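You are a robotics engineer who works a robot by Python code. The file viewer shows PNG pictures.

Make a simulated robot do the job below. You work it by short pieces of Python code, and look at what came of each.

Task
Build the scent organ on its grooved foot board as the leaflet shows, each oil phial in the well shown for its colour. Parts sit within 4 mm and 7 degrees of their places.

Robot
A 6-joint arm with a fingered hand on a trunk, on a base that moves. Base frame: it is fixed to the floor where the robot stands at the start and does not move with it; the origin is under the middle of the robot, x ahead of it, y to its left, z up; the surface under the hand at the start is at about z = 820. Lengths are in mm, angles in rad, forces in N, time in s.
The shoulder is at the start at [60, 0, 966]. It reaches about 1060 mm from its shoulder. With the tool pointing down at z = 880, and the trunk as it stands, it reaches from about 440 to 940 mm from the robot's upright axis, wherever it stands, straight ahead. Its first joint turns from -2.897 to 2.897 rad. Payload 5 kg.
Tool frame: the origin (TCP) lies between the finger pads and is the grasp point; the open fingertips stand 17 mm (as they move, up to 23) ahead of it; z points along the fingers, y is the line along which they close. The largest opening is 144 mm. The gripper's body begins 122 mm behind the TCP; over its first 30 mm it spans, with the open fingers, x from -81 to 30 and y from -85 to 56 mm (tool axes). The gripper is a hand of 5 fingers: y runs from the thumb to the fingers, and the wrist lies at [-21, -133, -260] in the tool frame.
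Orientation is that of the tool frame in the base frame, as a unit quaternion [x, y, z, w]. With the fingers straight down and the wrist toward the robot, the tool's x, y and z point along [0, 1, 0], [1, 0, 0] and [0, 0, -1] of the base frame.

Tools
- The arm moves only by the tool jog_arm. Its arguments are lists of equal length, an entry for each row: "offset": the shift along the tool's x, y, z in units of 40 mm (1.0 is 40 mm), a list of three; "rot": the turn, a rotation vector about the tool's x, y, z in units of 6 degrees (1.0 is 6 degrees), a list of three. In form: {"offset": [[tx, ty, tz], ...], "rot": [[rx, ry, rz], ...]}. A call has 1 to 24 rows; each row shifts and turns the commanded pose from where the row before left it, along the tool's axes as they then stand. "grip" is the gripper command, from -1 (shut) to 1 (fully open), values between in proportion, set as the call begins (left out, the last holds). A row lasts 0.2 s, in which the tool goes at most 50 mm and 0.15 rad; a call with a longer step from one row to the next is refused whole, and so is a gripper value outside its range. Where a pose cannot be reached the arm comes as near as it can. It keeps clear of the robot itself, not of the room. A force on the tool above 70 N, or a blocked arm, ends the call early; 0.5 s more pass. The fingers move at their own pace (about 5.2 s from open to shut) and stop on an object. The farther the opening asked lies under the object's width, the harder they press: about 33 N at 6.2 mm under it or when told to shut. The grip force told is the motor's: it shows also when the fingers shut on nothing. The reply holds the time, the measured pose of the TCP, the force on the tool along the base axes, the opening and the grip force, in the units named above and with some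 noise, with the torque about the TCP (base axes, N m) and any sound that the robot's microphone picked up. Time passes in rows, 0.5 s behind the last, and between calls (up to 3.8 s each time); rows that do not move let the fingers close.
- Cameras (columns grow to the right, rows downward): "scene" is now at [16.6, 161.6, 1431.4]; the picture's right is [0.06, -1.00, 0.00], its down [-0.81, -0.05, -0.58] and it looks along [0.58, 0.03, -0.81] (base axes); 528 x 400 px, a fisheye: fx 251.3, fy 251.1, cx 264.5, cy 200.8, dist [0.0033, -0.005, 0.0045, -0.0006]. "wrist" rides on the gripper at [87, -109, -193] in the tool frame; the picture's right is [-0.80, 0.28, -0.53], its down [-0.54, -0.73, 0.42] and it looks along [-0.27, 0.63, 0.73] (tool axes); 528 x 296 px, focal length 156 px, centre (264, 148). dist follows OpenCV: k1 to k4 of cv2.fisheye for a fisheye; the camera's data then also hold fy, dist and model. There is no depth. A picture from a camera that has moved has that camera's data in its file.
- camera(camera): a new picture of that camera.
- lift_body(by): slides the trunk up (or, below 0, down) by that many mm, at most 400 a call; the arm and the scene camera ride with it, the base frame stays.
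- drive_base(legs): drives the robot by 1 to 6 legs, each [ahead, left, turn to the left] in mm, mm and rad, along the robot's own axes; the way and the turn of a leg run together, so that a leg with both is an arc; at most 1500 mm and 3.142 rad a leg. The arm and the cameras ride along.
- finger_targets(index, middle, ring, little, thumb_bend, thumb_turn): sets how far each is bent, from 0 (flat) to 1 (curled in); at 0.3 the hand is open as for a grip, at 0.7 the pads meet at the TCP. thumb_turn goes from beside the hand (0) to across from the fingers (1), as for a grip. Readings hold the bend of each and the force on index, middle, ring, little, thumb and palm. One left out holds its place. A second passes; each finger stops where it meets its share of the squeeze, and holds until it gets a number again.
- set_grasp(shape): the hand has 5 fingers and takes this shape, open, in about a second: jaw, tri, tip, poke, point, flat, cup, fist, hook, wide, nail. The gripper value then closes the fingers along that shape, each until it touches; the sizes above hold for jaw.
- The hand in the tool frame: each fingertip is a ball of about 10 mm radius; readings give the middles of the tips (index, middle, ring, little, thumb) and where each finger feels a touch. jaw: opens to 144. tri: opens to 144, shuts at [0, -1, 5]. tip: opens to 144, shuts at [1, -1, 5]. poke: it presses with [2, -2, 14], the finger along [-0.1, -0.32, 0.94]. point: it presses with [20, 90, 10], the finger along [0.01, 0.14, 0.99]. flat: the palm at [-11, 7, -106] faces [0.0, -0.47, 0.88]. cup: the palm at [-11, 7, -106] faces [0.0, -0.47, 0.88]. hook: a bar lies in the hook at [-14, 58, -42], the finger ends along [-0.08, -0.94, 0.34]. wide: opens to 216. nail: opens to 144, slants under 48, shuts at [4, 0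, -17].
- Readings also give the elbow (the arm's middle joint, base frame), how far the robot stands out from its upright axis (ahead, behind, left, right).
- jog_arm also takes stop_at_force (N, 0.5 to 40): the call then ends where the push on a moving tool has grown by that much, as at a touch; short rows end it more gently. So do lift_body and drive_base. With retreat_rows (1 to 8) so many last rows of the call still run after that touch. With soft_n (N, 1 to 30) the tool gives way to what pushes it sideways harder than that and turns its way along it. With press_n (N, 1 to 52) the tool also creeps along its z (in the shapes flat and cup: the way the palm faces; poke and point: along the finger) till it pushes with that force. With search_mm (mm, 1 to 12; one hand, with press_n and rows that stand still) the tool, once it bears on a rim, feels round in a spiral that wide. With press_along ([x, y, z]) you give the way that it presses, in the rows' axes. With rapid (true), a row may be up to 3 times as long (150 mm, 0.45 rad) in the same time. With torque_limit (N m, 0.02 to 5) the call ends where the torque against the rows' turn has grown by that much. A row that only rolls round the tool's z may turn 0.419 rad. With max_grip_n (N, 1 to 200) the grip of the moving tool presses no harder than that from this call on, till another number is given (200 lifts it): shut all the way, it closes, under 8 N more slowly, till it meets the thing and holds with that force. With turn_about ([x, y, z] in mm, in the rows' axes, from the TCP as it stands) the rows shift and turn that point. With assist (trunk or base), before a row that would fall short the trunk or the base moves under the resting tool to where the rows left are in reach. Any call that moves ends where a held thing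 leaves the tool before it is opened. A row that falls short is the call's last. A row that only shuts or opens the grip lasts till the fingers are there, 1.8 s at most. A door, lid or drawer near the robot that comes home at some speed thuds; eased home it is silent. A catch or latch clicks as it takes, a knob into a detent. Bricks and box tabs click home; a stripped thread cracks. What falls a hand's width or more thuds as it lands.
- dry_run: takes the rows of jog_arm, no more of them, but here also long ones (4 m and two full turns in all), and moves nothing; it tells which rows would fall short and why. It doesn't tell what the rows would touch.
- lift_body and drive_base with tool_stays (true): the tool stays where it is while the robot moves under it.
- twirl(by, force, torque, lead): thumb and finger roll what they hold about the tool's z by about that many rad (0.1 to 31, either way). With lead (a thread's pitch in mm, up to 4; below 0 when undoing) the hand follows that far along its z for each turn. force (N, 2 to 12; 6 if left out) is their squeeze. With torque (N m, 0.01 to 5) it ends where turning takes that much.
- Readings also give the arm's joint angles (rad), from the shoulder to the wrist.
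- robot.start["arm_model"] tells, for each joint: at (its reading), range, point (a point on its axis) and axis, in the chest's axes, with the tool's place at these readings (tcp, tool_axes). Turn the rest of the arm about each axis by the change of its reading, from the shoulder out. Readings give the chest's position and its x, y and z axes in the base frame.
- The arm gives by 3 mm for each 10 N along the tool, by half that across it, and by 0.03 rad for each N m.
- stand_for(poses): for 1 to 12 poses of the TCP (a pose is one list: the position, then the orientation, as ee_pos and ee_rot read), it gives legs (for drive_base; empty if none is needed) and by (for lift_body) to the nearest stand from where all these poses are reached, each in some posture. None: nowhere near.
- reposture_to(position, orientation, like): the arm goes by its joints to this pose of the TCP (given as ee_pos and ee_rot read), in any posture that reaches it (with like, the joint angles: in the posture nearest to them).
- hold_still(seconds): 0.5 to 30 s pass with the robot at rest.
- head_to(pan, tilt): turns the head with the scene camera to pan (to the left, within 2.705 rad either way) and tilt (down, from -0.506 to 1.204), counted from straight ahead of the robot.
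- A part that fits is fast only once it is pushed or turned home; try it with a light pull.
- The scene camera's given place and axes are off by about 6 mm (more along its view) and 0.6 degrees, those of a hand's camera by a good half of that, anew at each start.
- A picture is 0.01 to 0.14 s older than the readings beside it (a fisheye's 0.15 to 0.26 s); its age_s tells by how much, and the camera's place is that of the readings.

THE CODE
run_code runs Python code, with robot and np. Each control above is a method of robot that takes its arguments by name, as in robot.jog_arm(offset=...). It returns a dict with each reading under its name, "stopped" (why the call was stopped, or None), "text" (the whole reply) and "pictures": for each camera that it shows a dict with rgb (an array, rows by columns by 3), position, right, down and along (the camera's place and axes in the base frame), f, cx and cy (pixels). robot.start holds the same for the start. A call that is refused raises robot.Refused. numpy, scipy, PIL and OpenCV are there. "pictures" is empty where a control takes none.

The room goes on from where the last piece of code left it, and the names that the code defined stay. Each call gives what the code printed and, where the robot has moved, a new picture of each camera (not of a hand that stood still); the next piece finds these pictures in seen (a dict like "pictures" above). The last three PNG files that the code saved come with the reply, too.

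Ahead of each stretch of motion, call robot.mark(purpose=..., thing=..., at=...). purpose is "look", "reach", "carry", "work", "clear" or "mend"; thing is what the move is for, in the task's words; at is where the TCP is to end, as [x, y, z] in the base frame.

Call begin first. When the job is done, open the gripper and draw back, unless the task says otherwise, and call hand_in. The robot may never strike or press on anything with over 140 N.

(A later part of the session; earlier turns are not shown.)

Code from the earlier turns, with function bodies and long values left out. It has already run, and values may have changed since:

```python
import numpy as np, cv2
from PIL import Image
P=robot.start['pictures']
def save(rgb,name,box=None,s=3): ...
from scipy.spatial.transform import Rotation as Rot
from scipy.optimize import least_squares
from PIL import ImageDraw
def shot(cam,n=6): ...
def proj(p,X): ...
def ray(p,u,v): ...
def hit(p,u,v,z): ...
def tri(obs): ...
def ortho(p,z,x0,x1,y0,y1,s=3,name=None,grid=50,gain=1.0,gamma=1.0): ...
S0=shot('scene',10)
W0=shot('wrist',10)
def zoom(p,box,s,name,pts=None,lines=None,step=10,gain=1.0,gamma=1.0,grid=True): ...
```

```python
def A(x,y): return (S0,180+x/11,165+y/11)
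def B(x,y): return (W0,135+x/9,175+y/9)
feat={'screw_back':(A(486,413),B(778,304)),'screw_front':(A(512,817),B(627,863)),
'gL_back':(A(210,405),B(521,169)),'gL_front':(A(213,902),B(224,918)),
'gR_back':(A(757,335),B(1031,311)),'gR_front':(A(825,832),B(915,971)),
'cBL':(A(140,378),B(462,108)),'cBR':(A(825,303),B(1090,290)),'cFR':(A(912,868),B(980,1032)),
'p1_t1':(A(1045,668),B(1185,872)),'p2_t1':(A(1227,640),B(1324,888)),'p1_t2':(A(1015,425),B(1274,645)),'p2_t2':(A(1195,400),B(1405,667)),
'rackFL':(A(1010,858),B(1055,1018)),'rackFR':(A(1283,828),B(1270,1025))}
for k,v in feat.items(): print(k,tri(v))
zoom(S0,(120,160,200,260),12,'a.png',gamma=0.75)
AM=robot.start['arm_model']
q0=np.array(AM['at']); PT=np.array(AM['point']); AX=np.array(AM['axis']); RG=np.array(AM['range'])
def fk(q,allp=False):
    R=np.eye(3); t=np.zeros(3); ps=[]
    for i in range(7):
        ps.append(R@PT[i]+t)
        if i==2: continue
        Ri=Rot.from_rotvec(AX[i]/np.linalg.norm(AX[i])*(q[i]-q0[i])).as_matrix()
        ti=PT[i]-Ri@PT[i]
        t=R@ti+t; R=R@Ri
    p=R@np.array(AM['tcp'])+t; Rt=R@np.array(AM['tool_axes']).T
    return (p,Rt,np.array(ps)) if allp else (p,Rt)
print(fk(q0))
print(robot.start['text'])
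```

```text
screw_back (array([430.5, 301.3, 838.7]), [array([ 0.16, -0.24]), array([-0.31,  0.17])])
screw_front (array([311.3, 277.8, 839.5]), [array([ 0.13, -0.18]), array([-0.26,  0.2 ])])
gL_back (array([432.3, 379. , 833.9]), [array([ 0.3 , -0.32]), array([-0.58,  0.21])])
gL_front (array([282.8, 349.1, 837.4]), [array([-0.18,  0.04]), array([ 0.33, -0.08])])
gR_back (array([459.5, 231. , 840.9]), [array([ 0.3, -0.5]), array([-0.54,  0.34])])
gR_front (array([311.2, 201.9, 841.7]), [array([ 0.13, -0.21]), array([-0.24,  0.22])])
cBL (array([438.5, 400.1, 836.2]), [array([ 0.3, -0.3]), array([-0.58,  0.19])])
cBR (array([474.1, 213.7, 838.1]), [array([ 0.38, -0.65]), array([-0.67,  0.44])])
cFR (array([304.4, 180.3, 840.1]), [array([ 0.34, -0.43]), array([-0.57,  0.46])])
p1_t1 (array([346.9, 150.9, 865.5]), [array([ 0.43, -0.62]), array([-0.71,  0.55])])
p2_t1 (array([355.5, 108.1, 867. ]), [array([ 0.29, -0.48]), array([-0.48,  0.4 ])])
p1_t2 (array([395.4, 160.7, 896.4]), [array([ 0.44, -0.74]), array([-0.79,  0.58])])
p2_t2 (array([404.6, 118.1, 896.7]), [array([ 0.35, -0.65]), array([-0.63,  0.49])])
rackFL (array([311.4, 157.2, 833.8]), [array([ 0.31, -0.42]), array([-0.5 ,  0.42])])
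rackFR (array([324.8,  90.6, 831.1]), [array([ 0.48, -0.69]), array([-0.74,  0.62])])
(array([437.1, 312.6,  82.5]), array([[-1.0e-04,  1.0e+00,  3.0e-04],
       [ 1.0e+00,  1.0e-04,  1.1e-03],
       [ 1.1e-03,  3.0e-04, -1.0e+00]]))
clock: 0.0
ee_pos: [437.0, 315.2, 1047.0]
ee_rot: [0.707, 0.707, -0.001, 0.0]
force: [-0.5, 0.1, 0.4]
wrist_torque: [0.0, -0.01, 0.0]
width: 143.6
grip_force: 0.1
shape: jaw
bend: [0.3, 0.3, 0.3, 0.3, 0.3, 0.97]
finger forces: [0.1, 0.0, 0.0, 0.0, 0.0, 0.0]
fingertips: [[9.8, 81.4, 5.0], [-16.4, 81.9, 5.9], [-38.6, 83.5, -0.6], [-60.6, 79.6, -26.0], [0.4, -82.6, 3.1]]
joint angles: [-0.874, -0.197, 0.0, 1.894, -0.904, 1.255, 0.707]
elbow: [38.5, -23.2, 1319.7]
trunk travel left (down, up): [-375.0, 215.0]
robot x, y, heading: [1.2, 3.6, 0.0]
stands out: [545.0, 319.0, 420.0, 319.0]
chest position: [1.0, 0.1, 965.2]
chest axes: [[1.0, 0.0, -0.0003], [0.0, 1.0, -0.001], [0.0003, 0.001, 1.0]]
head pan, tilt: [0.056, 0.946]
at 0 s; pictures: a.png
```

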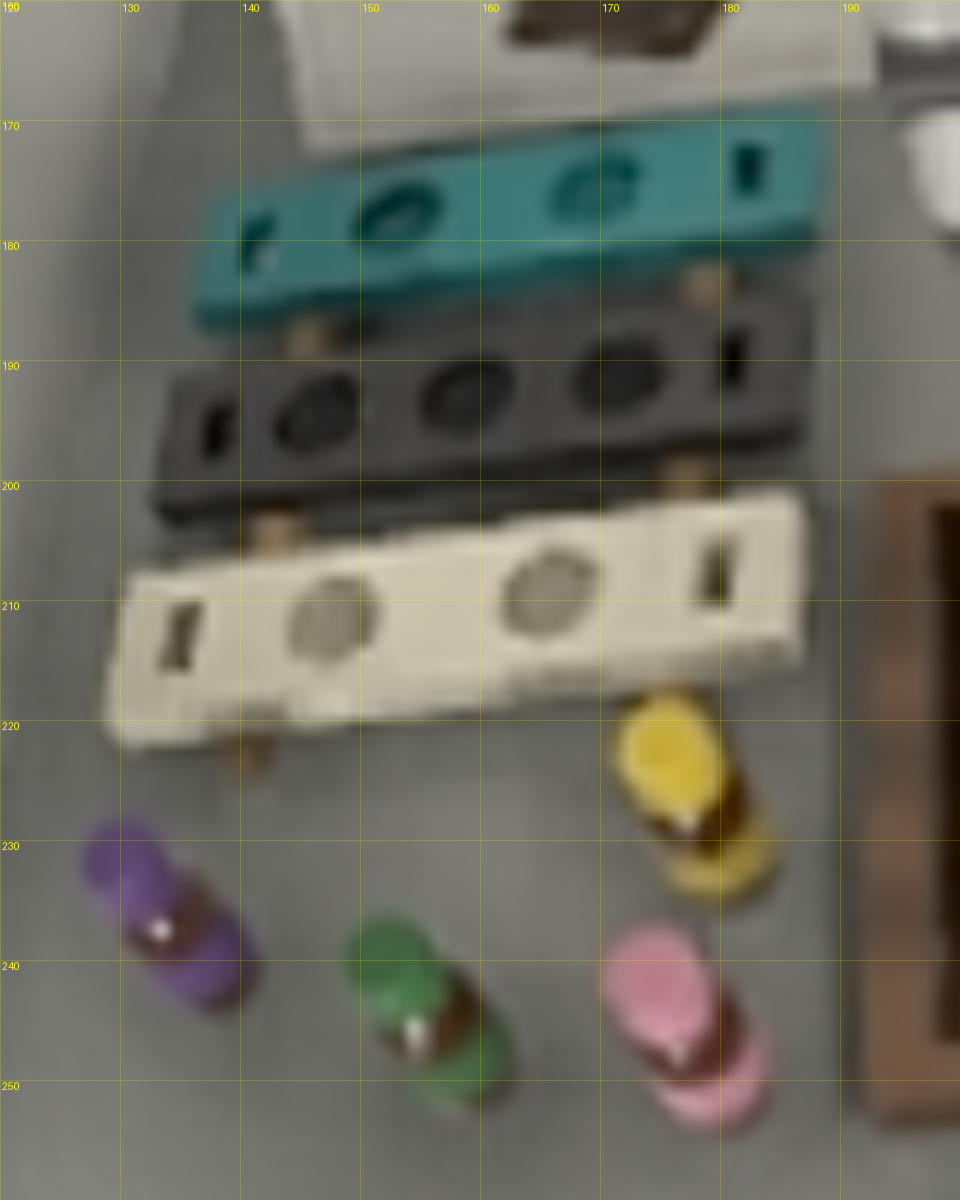

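```python
def C(x,y): return (S0,120+x/12,160+y/12)
def D(x,y): return (W0,0+x/6,95+y/6)
feat.update({'teal_sL':(C(260,245),D(713,114)),'teal_sR':(C(748,169),D(1126,277)),'teal_wL':(C(398,215),D(849,168)),'teal_wR':(C(594,189),D(1013,234)),
'blk_sL':(C(218,431),D(579,256)),'blk_sR':(C(735,360),D(1056,415)),'blk_wL':(C(317,413),D(690,293)),'blk_wM':(C(466,394),D(836,342)),'blk_wR':(C(618,376),D(969,386)),
'crm_sL':(C(182,636),D(407,437)),'crm_sR':(C(718,573),D(968,584)),'crm_wL':(C(333,618),D(596,488)),'crm_wR':(C(549,594),D(820,546)),
'yellow':(C(666,745),D(852,808)),'pink':(C(655,975),D(715,1072)),'green':(C(392,960),D(405,985)),'purple':(C(124,860),D(88,756))})
for k,v in list(feat.items())[15:]: print(k,tri(v))
TH=0.197
ea=np.array([np.cos(TH),np.sin(TH),0]); eb=np.array([-np.sin(TH),np.cos(TH),0]); ez=np.array([0,0,1.])
def Rdown(yaw):
    y=np.array([np.cos(yaw),np.sin(yaw),0]); z=-ez; return np.stack([np.cross(y,z),y,z],1)
IDX=[0,1,3,4,5,6]
def ik(p,R,qi,base=(0,0,0),cz=965.2):
    Rb=Rot.from_euler('z',base[2]).as_matrix()
    pl=Rb.T@(np.array(p,float)-[base[0],base[1],cz]); Rl=Rb.T@R
    def f(x):
        q=np.zeros(7); q[IDX]=x; a,b=fk(q)
        return np.r_[a-pl,300*Rot.from_matrix(b@Rl.T).as_rotvec()]
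    r=least_squares(f,np.clip(np.array(qi)[IDX],RG[IDX,0]+1e-3,RG[IDX,1]-1e-3),bounds=(RG[IDX,0],RG[IDX,1]))
    q=np.zeros(7); q[IDX]=r.x; return q,np.linalg.norm(r.fun)
tests={'p1':([400,162,880],TH+np.pi/2),'p2':([408,118,880],TH+np.pi/2),'gL':([360,364,880],TH+np.pi/2),'gR':([388,216,880],TH+np.pi/2),
'p1m':([400,162,880],TH-np.pi/2),'gLm':([360,364,880],TH-np.pi/2),
'blk':([458,522,835],TH),'teal':([525,535,835],TH),'s1':([323,280,860],TH),'s1h':([323,280,980],TH),'s3':([420,300,920],TH),
'pink':([277,410,865],TH),'purple':([293,552,865],TH),'red':([675,-175,865],TH),'white':([425,-345,865],TH),'blue':([575,272,865],TH)}
for base in [(0,0,0),(-150,0,0)]:
    print(base)
    for k,(p,y) in tests.items():
        q=q0
        for t in np.linspace(0,1,6)[1:]:
            q,e=ik(np.array([437,315,1047])*(1-t)+t*np.array(p),Rdown(y*t),q,base)
        print(k,q.round(2),round(e,1))
r=robot.stand_for(poses=[list(map(float,p))+list(Rot.from_matrix(Rdown(y)).as_quat()) for k,(p,y) in tests.items() if k not in('p1m','gLm','s1h','blk')])
print(r)
```

```text
teal_sL (array([523. , 622.6, 815. ]), [array([-0.27,  0.07]), array([0.54, 0.09])])
teal_sR (array([546.6, 464.8, 827.8]), [array([ 0.36, -0.38]), array([-0.69,  0.16])])
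teal_wL (array([527.4, 572.3, 824.9]), [array([-0.08,  0.02]), array([ 0.14, -0.01])])
teal_wR (array([537.7, 510.8, 826.8]), [array([ 0.17, -0.15]), array([-0.35,  0.02])])
blk_sL (array([448.4, 603.5, 825. ]), [array([-0.33,  0.04]), array([0.75, 0.13])])
blk_sR (array([476.9, 450.1, 829.6]), [array([ 0.13, -0.15]), array([-0.29,  0.07])])
blk_wL (array([453.6, 571.1, 828.4]), [array([-0.22,  0.04]), array([0.44, 0.05])])
blk_wM (array([462.2, 526.7, 828.5]), [array([-0.07, -0.01]), array([0.09, 0.01])])
blk_wR (array([470.5, 482.3, 829.1]), [array([ 0.2 , -0.17]), array([-0.43,  0.05])])
crm_sL (array([378.2, 586.5, 831. ]), [array([-0.6 ,  0.05]), array([1.62, 0.2 ])])
crm_sR (array([407.2, 436.3, 832.5]), [array([-0.03, -0.04]), array([0.01, 0.02])])
crm_wL (array([386.5, 541.7, 831.8]), [array([-0.42,  0.07]), array([0.97, 0.05])])
crm_wR (array([398.4, 481.7, 831.2]), [array([-0.19,  0.03]), array([ 0.34, -0.01])])
yellow (array([335. , 420.2, 870.6]), [array([-0.2 ,  0.04]), array([ 0.4 , -0.06])])
pink (array([276.7, 408.5, 872.2]), [array([-0.44,  0.13]), array([ 1.07, -0.29])])
green (array([275. , 475.2, 869.1]), [array([-0.84,  0.16]), array([ 2.55, -0.43])])
purple (array([293.9, 555.8, 867.3]), [array([-0.95,  0.03]), array([ 3.56, -0.01])])
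(0, 0, 0)
p1 [-0.09 -0.06  0.    2.18  0.29  1.42 -2.4 ] 0.0
p2 [ 0.02 -0.04  0.    2.16  0.23  1.5  -2.51] 0.0
gL [-0.6   0.03  0.    2.08  0.49  1.06 -1.91] 0.0
gR [-0.24 -0.07  0.    2.19  0.36  1.32 -2.26] 0.0
p1m [-0.78  0.01  0.    2.11 -1.06  1.73  1.81] 0.0
gLm [-1.1   0.37  0.    1.64 -1.06  2.03  1.86] 0.0
blk [-1.05  0.41  0.    1.71 -0.98  0.84  1.14] 0.0
teal [-0.97  0.53  0.    1.52 -0.91  0.84  0.99] 0.0
s1 [-1.04 -0.38  0.    2.52 -0.99  0.81  1.17] 0.0
s1h [-1.04 -0.51  0.    2.3  -0.89  1.13  0.78] 0.0
s3 [-0.83 -0.23  0.    2.24 -0.81  0.79  0.81] 0.0
pink [-1.33 -0.07  0.    2.24 -1.07  1.    1.37] 0.0
purple [-1.36  0.3   0.    1.79 -1.06  1.09  1.3 ] 0.0
red [ 0.42  0.34  0.    1.72  0.45  0.73 -1.25] 0.0
white [ 1.02  0.14  0.    1.99  0.49  1.09 -1.97] 0.0
blue [-0.53  0.12  0.    2.01 -0.61  0.5   0.59] 0.0
(-150, 0, 0)
p1 [-0.07  0.34  0.    1.69  0.23  1.53 -2.4 ] 0.0
p2 [ 0.01  0.35  0.    1.67  0.18  1.59 -2.48] 0.0
gL [-0.45  0.37  0.    1.65  0.37  1.26 -2.01] 0.0
gR [-0.17  0.32  0.    1.71  0.28  1.45 -2.3 ] 0.0
p1m [-0.58  0.31  0.    1.73 -1.12  1.69  1.63] 0.0
gLm [-0.88  0.61  0.    1.29 -1.19  2.07  1.61] 0.0
blk [-0.85  0.65  0.    1.34 -0.81  0.82  0.8 ] 0.0
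teal [-0.79  0.83  0.    1.03 -0.74  0.91  0.61] 0.0
s1 [-0.68 -0.08  0.    2.26 -0.81  0.55  0.88] 0.0
s1h [-0.69 -0.21  0.    2.07 -0.66  0.86  0.5 ] 0.0
s3 [-0.59  0.09  0.    1.91 -0.6   0.67  0.51] 0.0
pink [-0.99  0.09  0.    2.05 -0.97  0.77  1.13] 0.0
purple [-1.1   0.43  0.    1.6  -0.96  0.95  1.07] 0.0
red [ 0.33  0.75  0.    1.09  0.21  0.9  -1.01] 0.0
white [ 0.79  0.38  0.    1.66  0.47  0.99 -1.68] 0.0
blue [-0.4   0.47  0.    1.53 -0.4   0.59  0.23] 0.0
{'stopped': None, 'text': 'legs: []\nby: 0.0', 'legs': [], 'by': 0.0, 'pictures': {}}
at 0 s; pictures: scene, wrist
```

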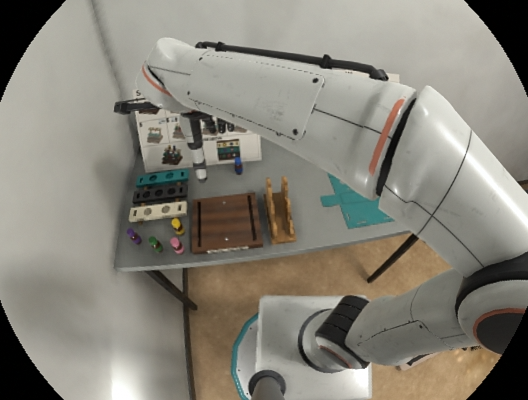

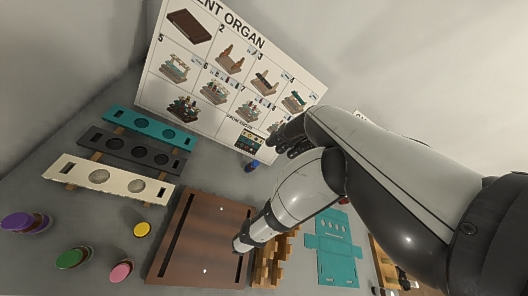

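```python
from scipy.spatial.transform import Slerp
ST={'p':np.array(robot.start['ee_pos'],float),'R':Rot.from_quat(robot.start['ee_rot']).as_matrix(),'last':robot.start}
def gval(w): return float(np.clip(2*w/144-1,-1,1))
def rows_from(poses,p=None,R=None):
    p=ST['p'].copy() if p is None else p; R=ST['R'].copy() if R is None else R
    off=[];rot=[]
    for pn,Rn in poses:
        off.append([float(v) for v in R.T@(pn-p)/40]); rot.append([float(v) for v in Rot.from_matrix(R.T@Rn).as_rotvec()/np.radians(6)]); p,R=pn,Rn
    return off,rot
def path(wps,v=38,w=0.12,blend=25,nmin=2):
    # wps: list of (p,R); rounded corners, eased ends
    Ps=[ST['p']]+[np.array(a,float) for a,b in wps]; Rs=[ST['R']]+[b for a,b in wps]
    L=[max(np.linalg.norm(Ps[i+1]-Ps[i])/v,Rot.from_matrix(Rs[i].T@Rs[i+1]).magnitude()/w,1e-3) for i in range(len(wps))]
    s=np.r_[0,np.cumsum(L)]; T=s[-1]; sl=Slerp(s,Rot.from_matrix(Rs)); Ps=np.array(Ps)
    lin=lambda t: np.array([np.interp(t,s,Ps[:,k]) for k in range(3)])
    def pos(t):
        for i in range(1,len(s)-1):
            h=min(blend/v,L[i-1]/2,L[i]/2)
            if abs(t-s[i])<h:
                u=(t-s[i]+h)/(2*h); return (1-u)**2*lin(s[i]-h)+2*u*(1-u)*Ps[i]+u*u*lin(s[i]+h)
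        return lin(t)
    n=nmin
    while True:
        i=np.arange(n); wt=np.minimum(1,np.minimum((i+1)/2.5,(n-i)/3.0))
        if wt.sum()>=T: break
        n+=1
    ts=np.clip(np.cumsum(wt)/wt.sum()*T,0,T)
    return [(pos(t),sl(t).as_matrix()) for t in ts]
def show(r):
    R=Rot.from_quat(r['ee_rot']).as_matrix()
    print('t',r['clock'],'stop',r['stopped'],'pos',r['ee_pos'],'yaw %.4f'%np.arctan2(R[1,1],R[0,1]),'z',R[:,2].round(4),'F',r['force'],'T',r['wrist_torque'],'w',r['width'],'gf',r['grip_force'],'ff',r['finger forces'])
    known=set(robot.start.keys())
    ex={k:v for k,v in r.items() if k not in known}
    if ex: print('   ',ex)
def sync(r):
    ST['p']=np.array(r['ee_pos'],float); ST['R']=Rot.from_quat(r['ee_rot']).as_matrix()
def run(poses,still=0,**kw):
    poses=list(poses)+[poses[-1] if poses else (ST['p'],ST['R'])]*still
    for i in range(0,len(poses),24):
        ch=poses[i:i+24]; off,rot=rows_from(ch)
        r=robot.jog_arm(offset=off,rot=rot,**kw); ST['last']=r; show(r)
        if r['stopped'] or 'press_n' in kw or 'soft_n' in kw:
            sync(r)
            if r['stopped']: break
        else: ST['p'],ST['R']=ch[-1][0].copy(),ch[-1][1].copy()
    return r
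def dry(poses):
    off,rot=rows_from(poses[:24]); r=robot.dry_run(offset=off,rot=rot); print(len(poses),r['text']); return r
def mark(purpose,thing,at): robot.mark(purpose=purpose,thing=thing,at=[float(round(v,1)) for v in at])
VIEWS={'S0':S0,'W0':W0}
RP=Rdown(TH+np.pi/2)
tgt=np.array([400.5,162,965.])
ps=path([(tgt,RP)],w=0.10)
d=dry(ps); print({k:v for k,v in d.items()})
```

```text
20 every row is in reach
fingertips at the last pose, as now bent (base frame): [[376.0, 238.0, 961.0], [401.0, 244.0, 960.0], [423.0, 250.0, 966.0], [445.0, 251.0, 992.0], [417.0, 79.0, 962.0]]
{'stopped': None, 'text': 'every row is in reach\nfingertips at the last pose, as now bent (base frame): [[376.0, 238.0, 961.0], [401.0, 244.0, 960.0], [423.0, 250.0, 966.0], [445.0, 251.0, 992.0], [417.0, 79.0, 962.0]]', 'every row is in reach': '', 'fingertips at the last pose, as now bent (base frame)': [[376.0, 238.0, 961.0], [401.0, 244.0, 960.0], [423.0, 250.0, 966.0], [445.0, 251.0, 992.0], [417.0, 79.0, 962.0]], 'pictures': {}}
at 0 s; pictures: scene, wrist
```

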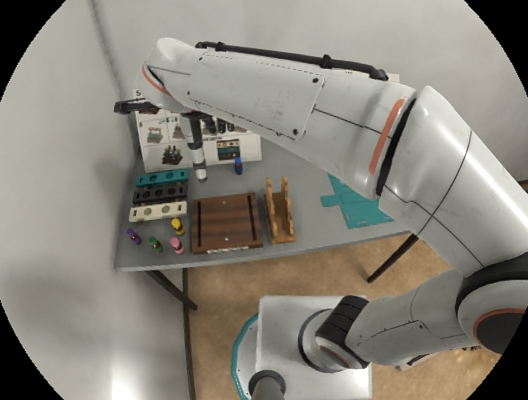

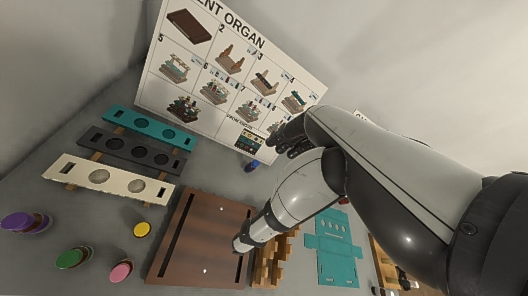

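```python
mark('reach','first side panel',tgt)
r=robot.set_grasp(shape='tri'); show(r)
r=run(ps,grip=gval(24))
print(r['text'])
VIEWS['S1']=S1=shot('scene',8); VIEWS['W1']=W1=shot('wrist',8)
RD={'0':robot.start,'1':r}
print(robot.camera(camera='wrist').keys())
save(S1['rgb'],'a.png',None,3); save(W1['rgb'],'b.png',None,3)
```

```text
t 0.9 stop None pos [437.3, 315.2, 1047.5] yaw -0.0014 z [-0.0014 -0.0014 -1.    ] F [-0.5, 0.1, 0.0] T [-0.02, 0.02, 0.03] w 142.3 gf 0.1 ff [0.0, 0.0, 0.0, 0.1, 0.1, 0.0]
t 5.3 stop None pos [401.6, 161.1, 965.4] yaw 1.7671 z [ 0.  0. -1.] F [-0.3, 0.6, -0.2] T [0.0, -0.02, 0.0] w 24.3 gf 0.1 ff [0.0, 0.0, 0.0, 0.0, 0.0, 0.0]
    {"joints allow a turn about the tool's z of": [1.047, -0.524]}
clock: 5.3
ee_pos: [401.6, 161.1, 965.4]
ee_rot: [-0.098, 0.995, 0.0, 0.0]
force: [-0.3, 0.6, -0.2]
wrist_torque: [0.0, -0.02, 0.0]
width: 24.3
grip_force: 0.1
shape: tri
bend: [0.63, 0.64, 0.95, 0.96, 0.63, 1.0]
finger forces: [0.0, 0.0, 0.0, 0.0, 0.0, 0.0]
fingertips: [[12.5, 21.8, 6.2], [-13.1, 21.8, 4.4], [-35.1, -9.7, -77.8], [-50.5, -11.6, -86.7], [0.0, -23.1, 4.1]]
joint angles: [-0.086, -0.141, 0.0, 2.042, 0.162, 1.646, -2.356]
elbow: [49.7, -0.6, 1319.8]
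joints allow a turn about the tool's z of: [1.047, -0.524]
trunk travel left (down, up): [-375.0, 215.0]
robot x, y, heading: [1.2, 3.6, 0.0]
stands out: [516.0, 319.0, 319.0, 319.0]
chest position: [1.3, -0.3, 965.2]
chest axes: [[1.0, 0.0, -0.0005], [0.0, 1.0, -0.0007], [0.0005, 0.0007, 1.0]]
head pan, tilt: [0.056, 0.946]
dict_keys(['stopped', 'text', 'taken', 'pictures'])
at 5 s; pictures: scene, wrist, a.png, b.png
```

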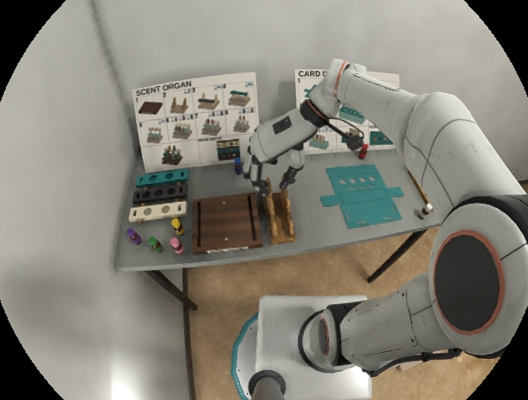

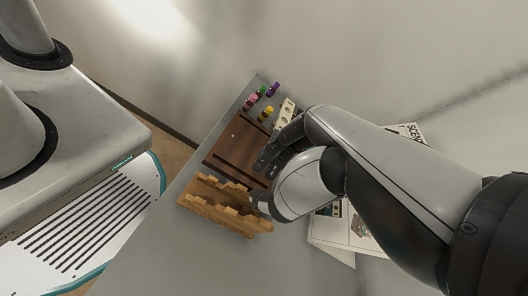

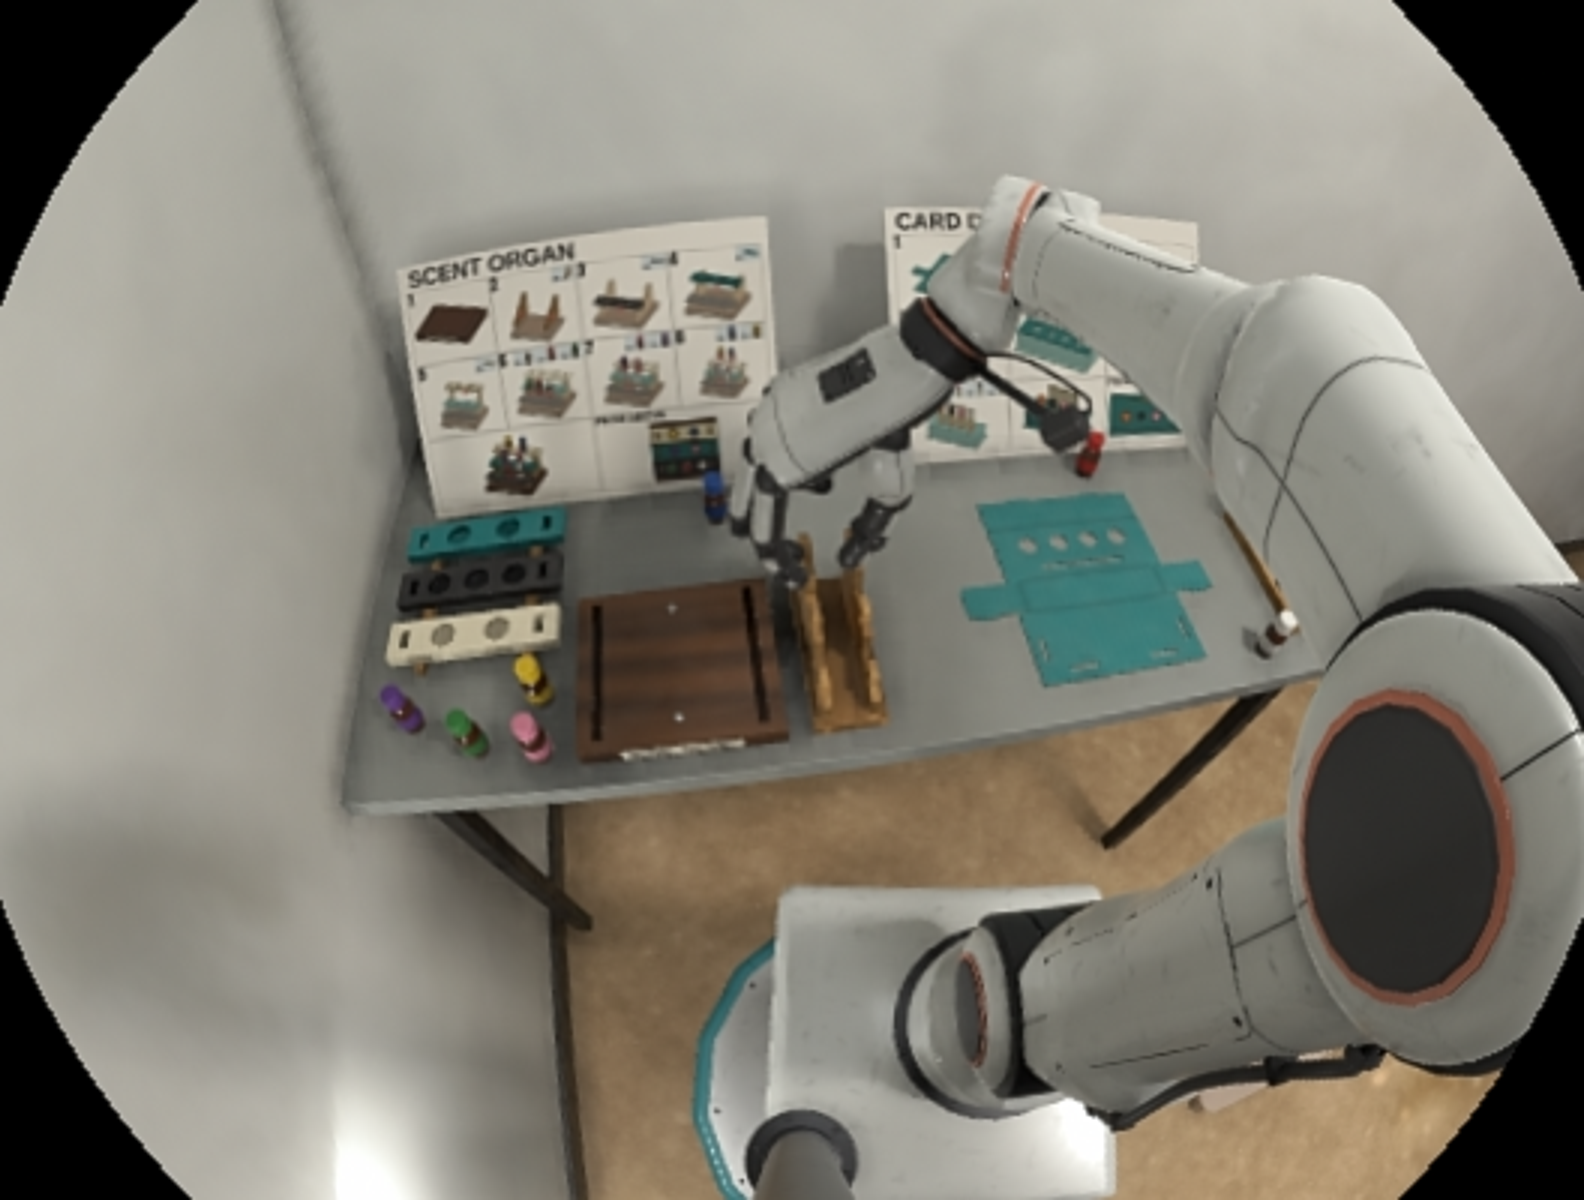

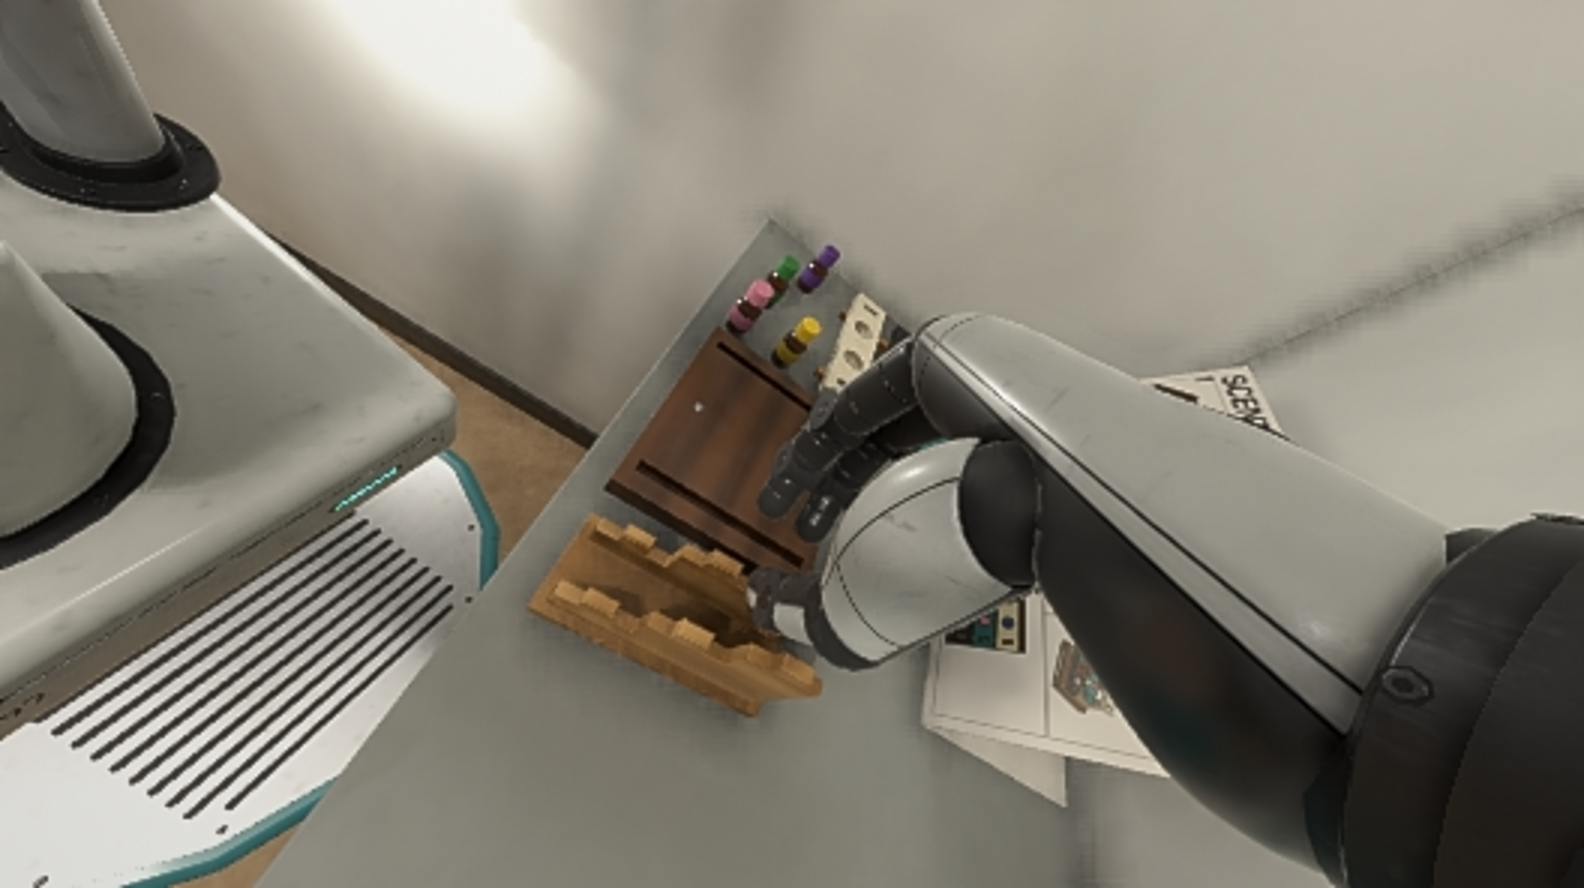

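```python
def tips(r):
    R=Rot.from_quat(r['ee_rot']).as_matrix(); return np.array(r['ee_pos'])+np.array(r['fingertips'])@R.T
zoom(S1,(128,66,268,176),10,'a.png',grid=False)
tp=tips(r)
Rt=Rot.from_quat(r['ee_rot']).as_matrix(); pt=np.array(r['ee_pos'])
ln=[[pt+Rt@[0,y,20],pt+Rt@[0,y,-100]] for y in (-80,-60,-40,-20,0,20,40,60,80)]+[[pt+Rt@[0,-80,z],pt+Rt@[0,80,z]] for z in (20,0,-20,-40,-60,-80,-100)]
zoom(S1,(232,135,322,215),14,'b.png',pts=tp[[0,1,4]],lines=ln,grid=False,gamma=.8)
zoom(W1,(165,100,295,245),9,'c.png',pts=tp[[0,1,4]],gamma=.8)
```

```text
at 5 s; pictures: a.png, b.png, c.png
```

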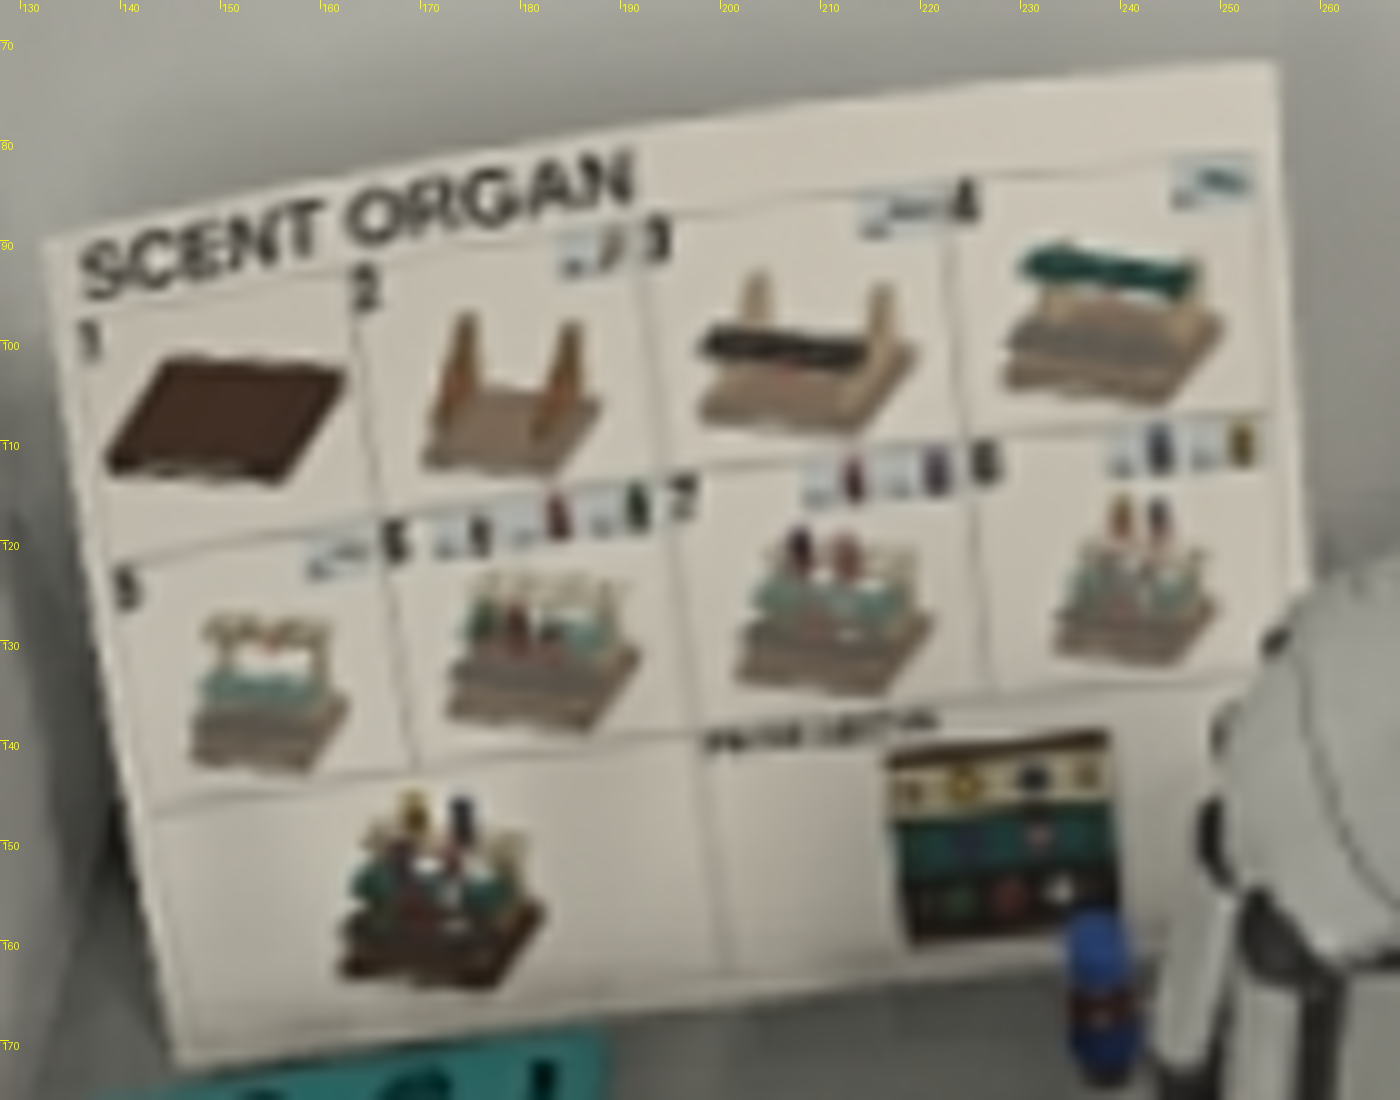

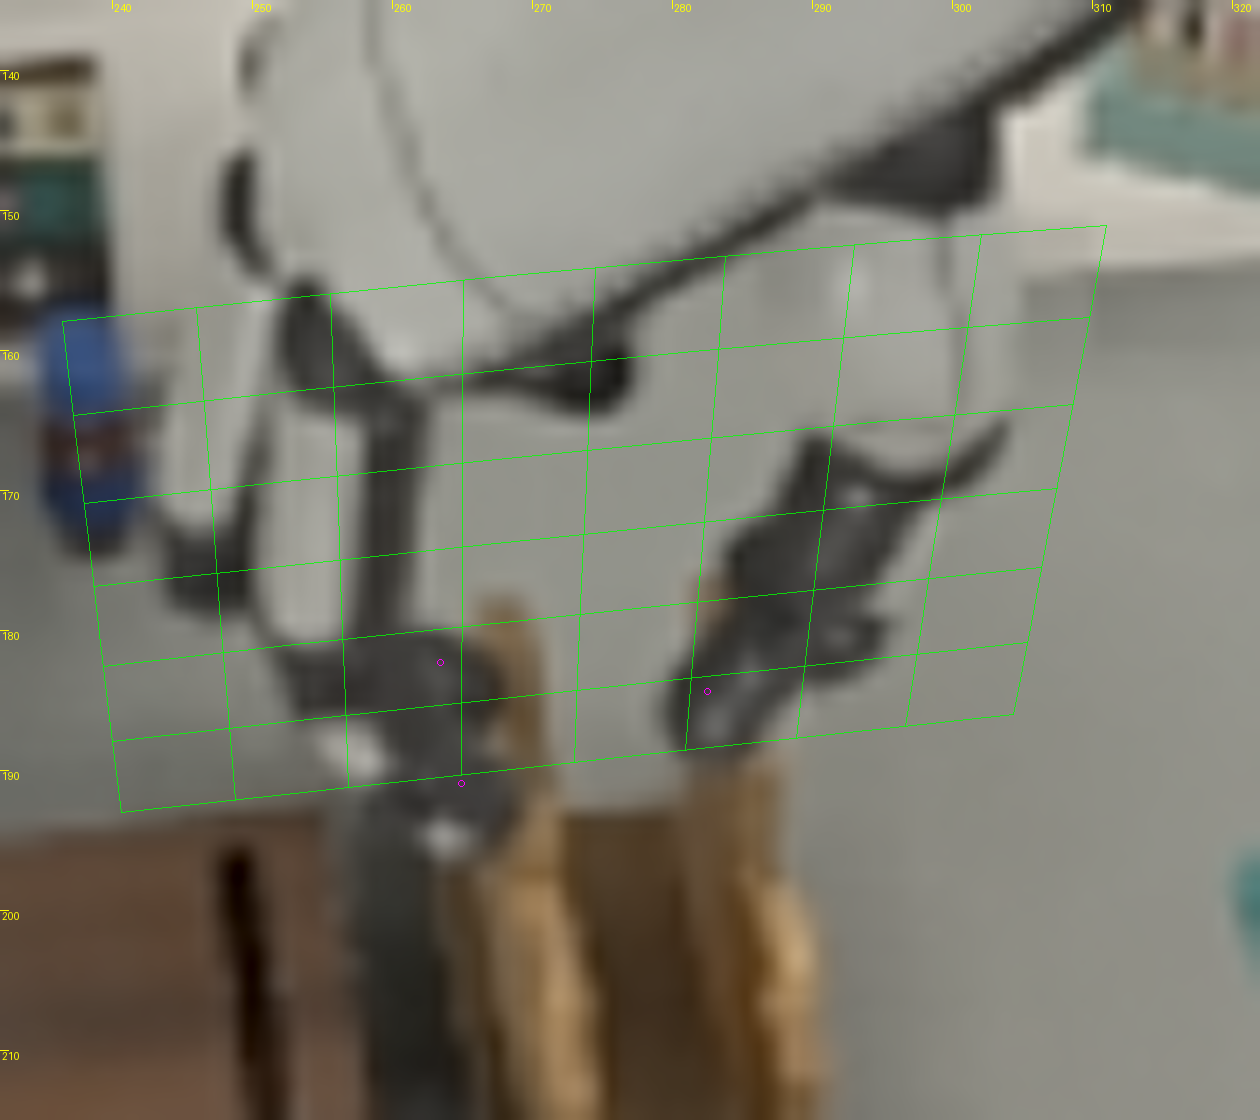

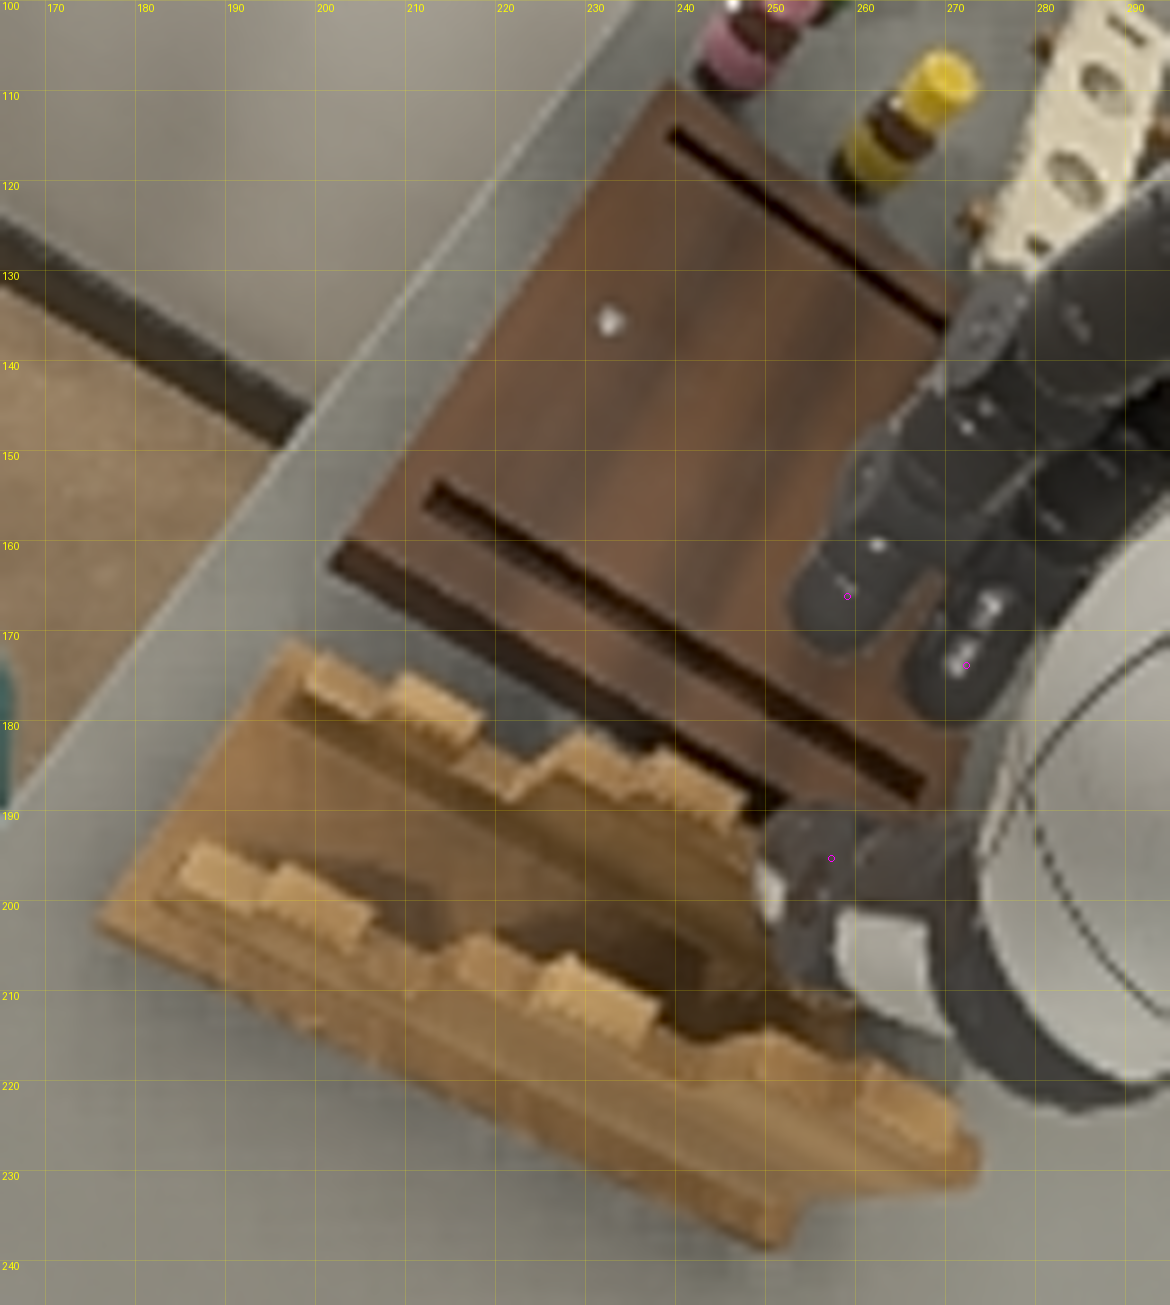

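```python
print('thumb knuckle',Rt.T@(tri([(S1,292,180.4),(W1,254.4,207.2)])[0]-pt), tri([(S1,292,180.4),(W1,254.4,207.2)])[1])
_proj0=proj
def proj(p,X):
    if p.get('model')=='fisheye' or 'k1' not in p: return _proj0(p,X)
    X=np.asarray(X,float); d=X-p['position']
    z=d@p['along']; z=np.where(z>1e-3,z,1e-3); x=d@p['right']/z; y=d@p['down']/z
    r2=np.minimum(x*x+y*y,5); k=1+p['k1']*r2
    return np.stack([p['cx']+p['f']*x*k,p['cy']+p['f']*y*k],-1)
_ray0=ray
def ray(p,u,v):
    if p.get('model')=='fisheye' or 'k1' not in p: return _ray0(p,u,v)
    a=(u-p['cx'])/p['f']; b=(v-p['cy'])/p['f']; x,y=a,b
    for i in range(15): k=1+p['k1']*(x*x+y*y); x,y=a/k,b/k
    d=x*p['right']+y*p['down']+p['along']; return d/np.linalg.norm(d)
PAR={}; PRI={}
def addp(n,v,s): PAR[n]=float(v); PRI[n]=(float(v),s)
for c,st,sr in (('S',5,0.008),('W',2.5,0.005)):
    for a in 'xyz': addp(c+'t'+a,0,st*(1.4 if a=='z' else 0.8)); addp(c+'r'+a,0,sr)
    addp(c+'f',0,0.008); addp(c+'cx',0,0.8); addp(c+'cy',0,0.8)
addp('Wk',0,0.02)
def addview(n,p):
    VIEWS[n]=p
    for a in 'xyz': addp(n+'_t'+a,0,0.25); addp(n+'_r'+a,0,0.0008)
for n in list(VIEWS): addview(n,VIEWS[n])
def cal(p,P=None,n=None):
    P=P or PAR; c='S' if p.get('model')=='fisheye' else 'W'
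    M=np.stack([p['right'],p['down'],p['along']],1); U,_,Vt=np.linalg.svd(M); M=U@Vt
    t=np.array([P[c+'t'+a]+(P[n+'_t'+a] if n else 0) for a in 'xyz']); rv=[P[c+'r'+a]+(P[n+'_r'+a] if n else 0) for a in 'xyz']
    q=dict(p); q['position']=p['position']+M@t; M2=M@cv2.Rodrigues(np.array(rv))[0]
    q['right'],q['down'],q['along']=M2.T; q['f']=p['f']*(1+P[c+'f']); q['cx']=p['cx']+P[c+'cx']; q['cy']=p['cy']+P[c+'cy']
    if c=='S': q['fy']=p['fy']*(1+P['Sf'])
    else: q['k1']=P['Wk']
    return q
def V(n,P=None): return cal(VIEWS[n],P,n)
for n,v,s in [('bx',371,20),('by',290,20),('bz',838,20),('bt',TH,.1),('gs',152,10),('gl',151,10),('gw',8,2),('ha',86,10),('hb',95,10),('sa',61,10),('tz',820,10),
  ('run',50,3),('rise',30,5),('tl',9,3),('th',10,4),('pt',7,2),('h1',30,10),('sz',831,10),('sl',97,10),('sw',22,5),('sth',10,4),('ol',11,3),('ow',5,2),('w2',31,5),('w3',45,5),('wr',14.5,3),('cz',870,10)]: addp(n,v,s)
def addobj(n,x,y,z,t,sz=20,st=0.02):
    for k,v,s in (('x',x,20),('y',y,20),('z',z,sz),('t',t,.1),('ra',0,st),('rb',0,st)): addp(n+k,v,s)
addobj('p1',395.4,160.7,826,TH,st=.003); addobj('p2',404.6,118,826,TH,st=.003); PRI['p1ra']=PRI['p2ra']=(0,.03); PRI['h1']=(30,.01)
for n,(x,y) in dict(teal=(532,541),blk=(462,526),crm=(392,511)).items():
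    addp(n+'x',x,20);addp(n+'y',y,20);addp(n+'t',TH,.1)
for n,(x,y) in dict(yellow=(335,420),pink=(277,408),green=(275,475),purple=(294,555),blue=(575,272)).items(): addp(n+'x',x,30);addp(n+'y',y,30)
def Rz(t): c,s=np.cos(t),np.sin(t); return np.array([[c,-s,0],[s,c,0],[0,0,1.]])
def frame(P,n):
    if n=='b': return np.array([P['bx'],P['by'],P['bz']]),Rz(P['bt'])
    if n in('teal','blk','crm'): return np.array([P[n+'x'],P[n+'y'],P['sz']]),Rz(P[n+'t'])
    return np.array([P[n+'x'],P[n+'y'],P[n+'z']]),Rz(P[n+'t'])@cv2.Rodrigues(np.array([P[n+'ra'],P[n+'rb'],0.]))[0]
def L(P,n,v): o,R=frame(P,n); return o+np.asarray(v,float)@R.T
FP={'screw_back':lambda P:L(P,'b',[P['sa'],0,.5]),'screw_front':lambda P:L(P,'b',[-P['sa'],0,.5]),
'gL_back':lambda P:L(P,'b',[P['gl']/2,P['gs']/2,0]),'gL_front':lambda P:L(P,'b',[-P['gl']/2,P['gs']/2,0]),
'gR_back':lambda P:L(P,'b',[P['gl']/2,-P['gs']/2,0]),'gR_front':lambda P:L(P,'b',[-P['gl']/2,-P['gs']/2,0]),
'cBL':lambda P:L(P,'b',[P['ha'],P['hb'],0]),'cBR':lambda P:L(P,'b',[P['ha'],-P['hb'],0]),'cFR':lambda P:L(P,'b',[-P['ha'],-P['hb'],0]),'cFL':lambda P:L(P,'b',[-P['ha'],P['hb'],0]),
'cFRb':lambda P:L(P,'b',[-P['ha'],-P['hb'],P['tz']-P['bz']])}
for n in('p1','p2'):
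    for i in range(3): FP[f'{n}_t{i+1}']=lambda P,n=n,i=i:L(P,n,[(i-1)*P['run'],0,P['h1']+i*P['rise']+P['th']])
for n in('teal','blk','crm'):
    for k,sg in(('L',1),('R',-1),('M',0)):
        FP[f'{n}_s{k}']=lambda P,n=n,sg=sg:L(P,n,[0,sg*P['gs']/2,0]); FP[f'{n}_w{k}']=lambda P,n=n,sg=sg:L(P,n,[0,sg*P['w3' if n=='blk' else 'w2'],0])
for n in('yellow','pink','green','purple','blue'): FP[n]=lambda P,n=n:np.array([P[n+'x'],P[n+'y'],P['cz']])
OBS=[]
for k,v in feat.items():
    if k in FP:
        for p,u,w in v: OBS.append(('S0' if p is S0 else 'W0',k,u,w,0.35 if not k.startswith('p1') and not k.startswith('p2') else .7))
def E(x,y): return (165+x/9,100+y/9)
for k,xy in {'screw_front':(610,321),'gL_front':(671,131),'gR_front':(431,493),'gR_back':(922,792),'cFL':(668,78),'cFR':(343,537),'cFRb':(324,571),'yellow':(948,76),'crm_wL':(1103,88),'crm_wR':(1076,180),'crm_sL':(1129,31),
  'p1_t1':(437,704),'p1_t2':(695,782),'p2_t1':(320,899),'p2_t2':(596,1001),'p2_t3':(910,1108)}.items(): OBS.append(('W1',k,*E(*xy),.4))
OBS+= [('W1','pink',763/3,289/3,.6),('W1','green',789/3,262/3,.6),('W1','purple',831/3,251/3,.6)]
# fingertips as known points
for k,i,xy in (('i1',0,(845,600)),('m1',1,(960,670))):
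    FP[k]=lambda P,X=tp[i].copy():X; OBS.append(('W1',k,*E(*xy),1.0))
EDG=[]; EXTRA=[]
def solve(free=None,verbose=True):
    keys=list(PAR) if free is None else free
    def res(x):
        P=dict(PAR); P.update(zip(keys,x)); cams={}
        def cam(n):
            if n not in cams: cams[n]=V(n,P)
            return cams[n]
        out=[(proj(cam(n),FP[k](P))-[u,v])/s for n,k,u,v,s in OBS]
        for n,fn,idx,uv,nr,s in EDG:
            out.append(((proj(cam(n),fn(P)[0][idx])-uv)*nr).sum(1)/s)
        out=np.concatenate(out); out=np.sign(out)*np.sqrt(2*2.25*(np.sqrt(1+out**2/2.25)-1))
        return np.r_[out,[f(P) for f in EXTRA],[(P[k]-PRI[k][0])/PRI[k][1] for k in keys]]
    r=least_squares(res,[PAR[k] for k in keys],x_scale=[PRI[k][1] for k in keys],max_nfev=15)
    PAR.update(zip(keys,r.x)); sd=np.sqrt(np.diag(np.linalg.inv(r.jac.T@r.jac)))
    if verbose: print('rms',np.sqrt(np.mean(r.fun**2)).round(2),len(r.fun),'; '.join(f'{k} {PAR[k]:.4g}±{s:.1g}' for k,s in zip(keys,sd) if '_' not in k))
    return r
rr=solve()
for n,k,u,v,s in OBS:
    e=proj(V(n),FP[k](PAR))-[u,v]
    if np.abs(e).max()>.6: print(n,k,e.round(2))
```

```text
thumb knuckle [  4.73842986 -44.83711947 -11.5       ] [array([0.26, 0.36]), array([ 0.83, -0.19])]
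rms 0.44 263 Stx -1.085±3; Srx -3.151e-05±0.004; Sty -2.912±3; Sry 0.0005171±0.004; Stz -6.273±5; Srz 0.006073±0.004; Sf -0.006454±0.006; Scx -0.009839±0.8; Scy 0.07168±0.8; Wtx 1.299±1; Wrx 0.002326±0.003; Wty 0.672±1; Wry -0.002307±0.004; Wtz -0.2744±3; Wrz 0.003412±0.004; Wf -0.003463±0.005; Wcx 0.4779±0.5; Wcy 0.02846±0.5; Wk -0.0009443±0.003; bx 370.9±1; by 292.2±0.9; bz 842.8±2; bt 0.1927±0.004; gs 150.6±1; gl 151±1; gw 8±2; ha 86±0.7; hb 94.92±0.7; sa 60.64±0.6; tz 818.5±3; run 49.6±0.8; rise 30.62±1; tl 9±3; th 10.24±4; pt 7±2; h1 30±0.01; sz 844.4±2; sl 97±1e+01; sw 22±5; sth 10±4; ol 11±3; ow 5±2; w2 30.21±0.4; w3 44.24±0.5; wr 14.5±3; cz 879±2; p1x 394.6±1; p1y 163.3±2; p1z 829.2±4; p1t 0.1894±0.03; p1ra -1.912e-06±0.03; p1rb -0.0001075±0.003; p2x 403.1±1; p2y 119.4±2; p2z 828.7±5; p2t 0.1738±0.02; p2ra 0.001035±0.03; p2rb 8.838e-05±0.003; tealx 523.9±2; tealy 537.4±2; tealt 0.1975±0.008; blkx 456.8±1; blky 524.2±2; blkt 0.1956±0.007; crmx 389.7±2; crmy 511±2; crmt 0.1926±0.007; yellowx 333.9±1; yellowy 421.8±2; pinkx 276.3±2; pinky 410.6±2; greenx 274.3±2; greeny 476.5±2; purplex 292.9±2; purpley 555.4±2; bluex 575±3e+01; bluey 272±3e+01
W0 p1_t1 [-0.26  0.65]
S0 p2_t1 [-0.65  0.16]
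W0 p2_t2 [0.26 0.85]
W1 p2_t2 [ 0.71 -0.02]
W1 green [0.69 0.52]
W1 m1 [ 0.8 -0.6]
at 5 s; pictures: none, as the robot has not moved
```

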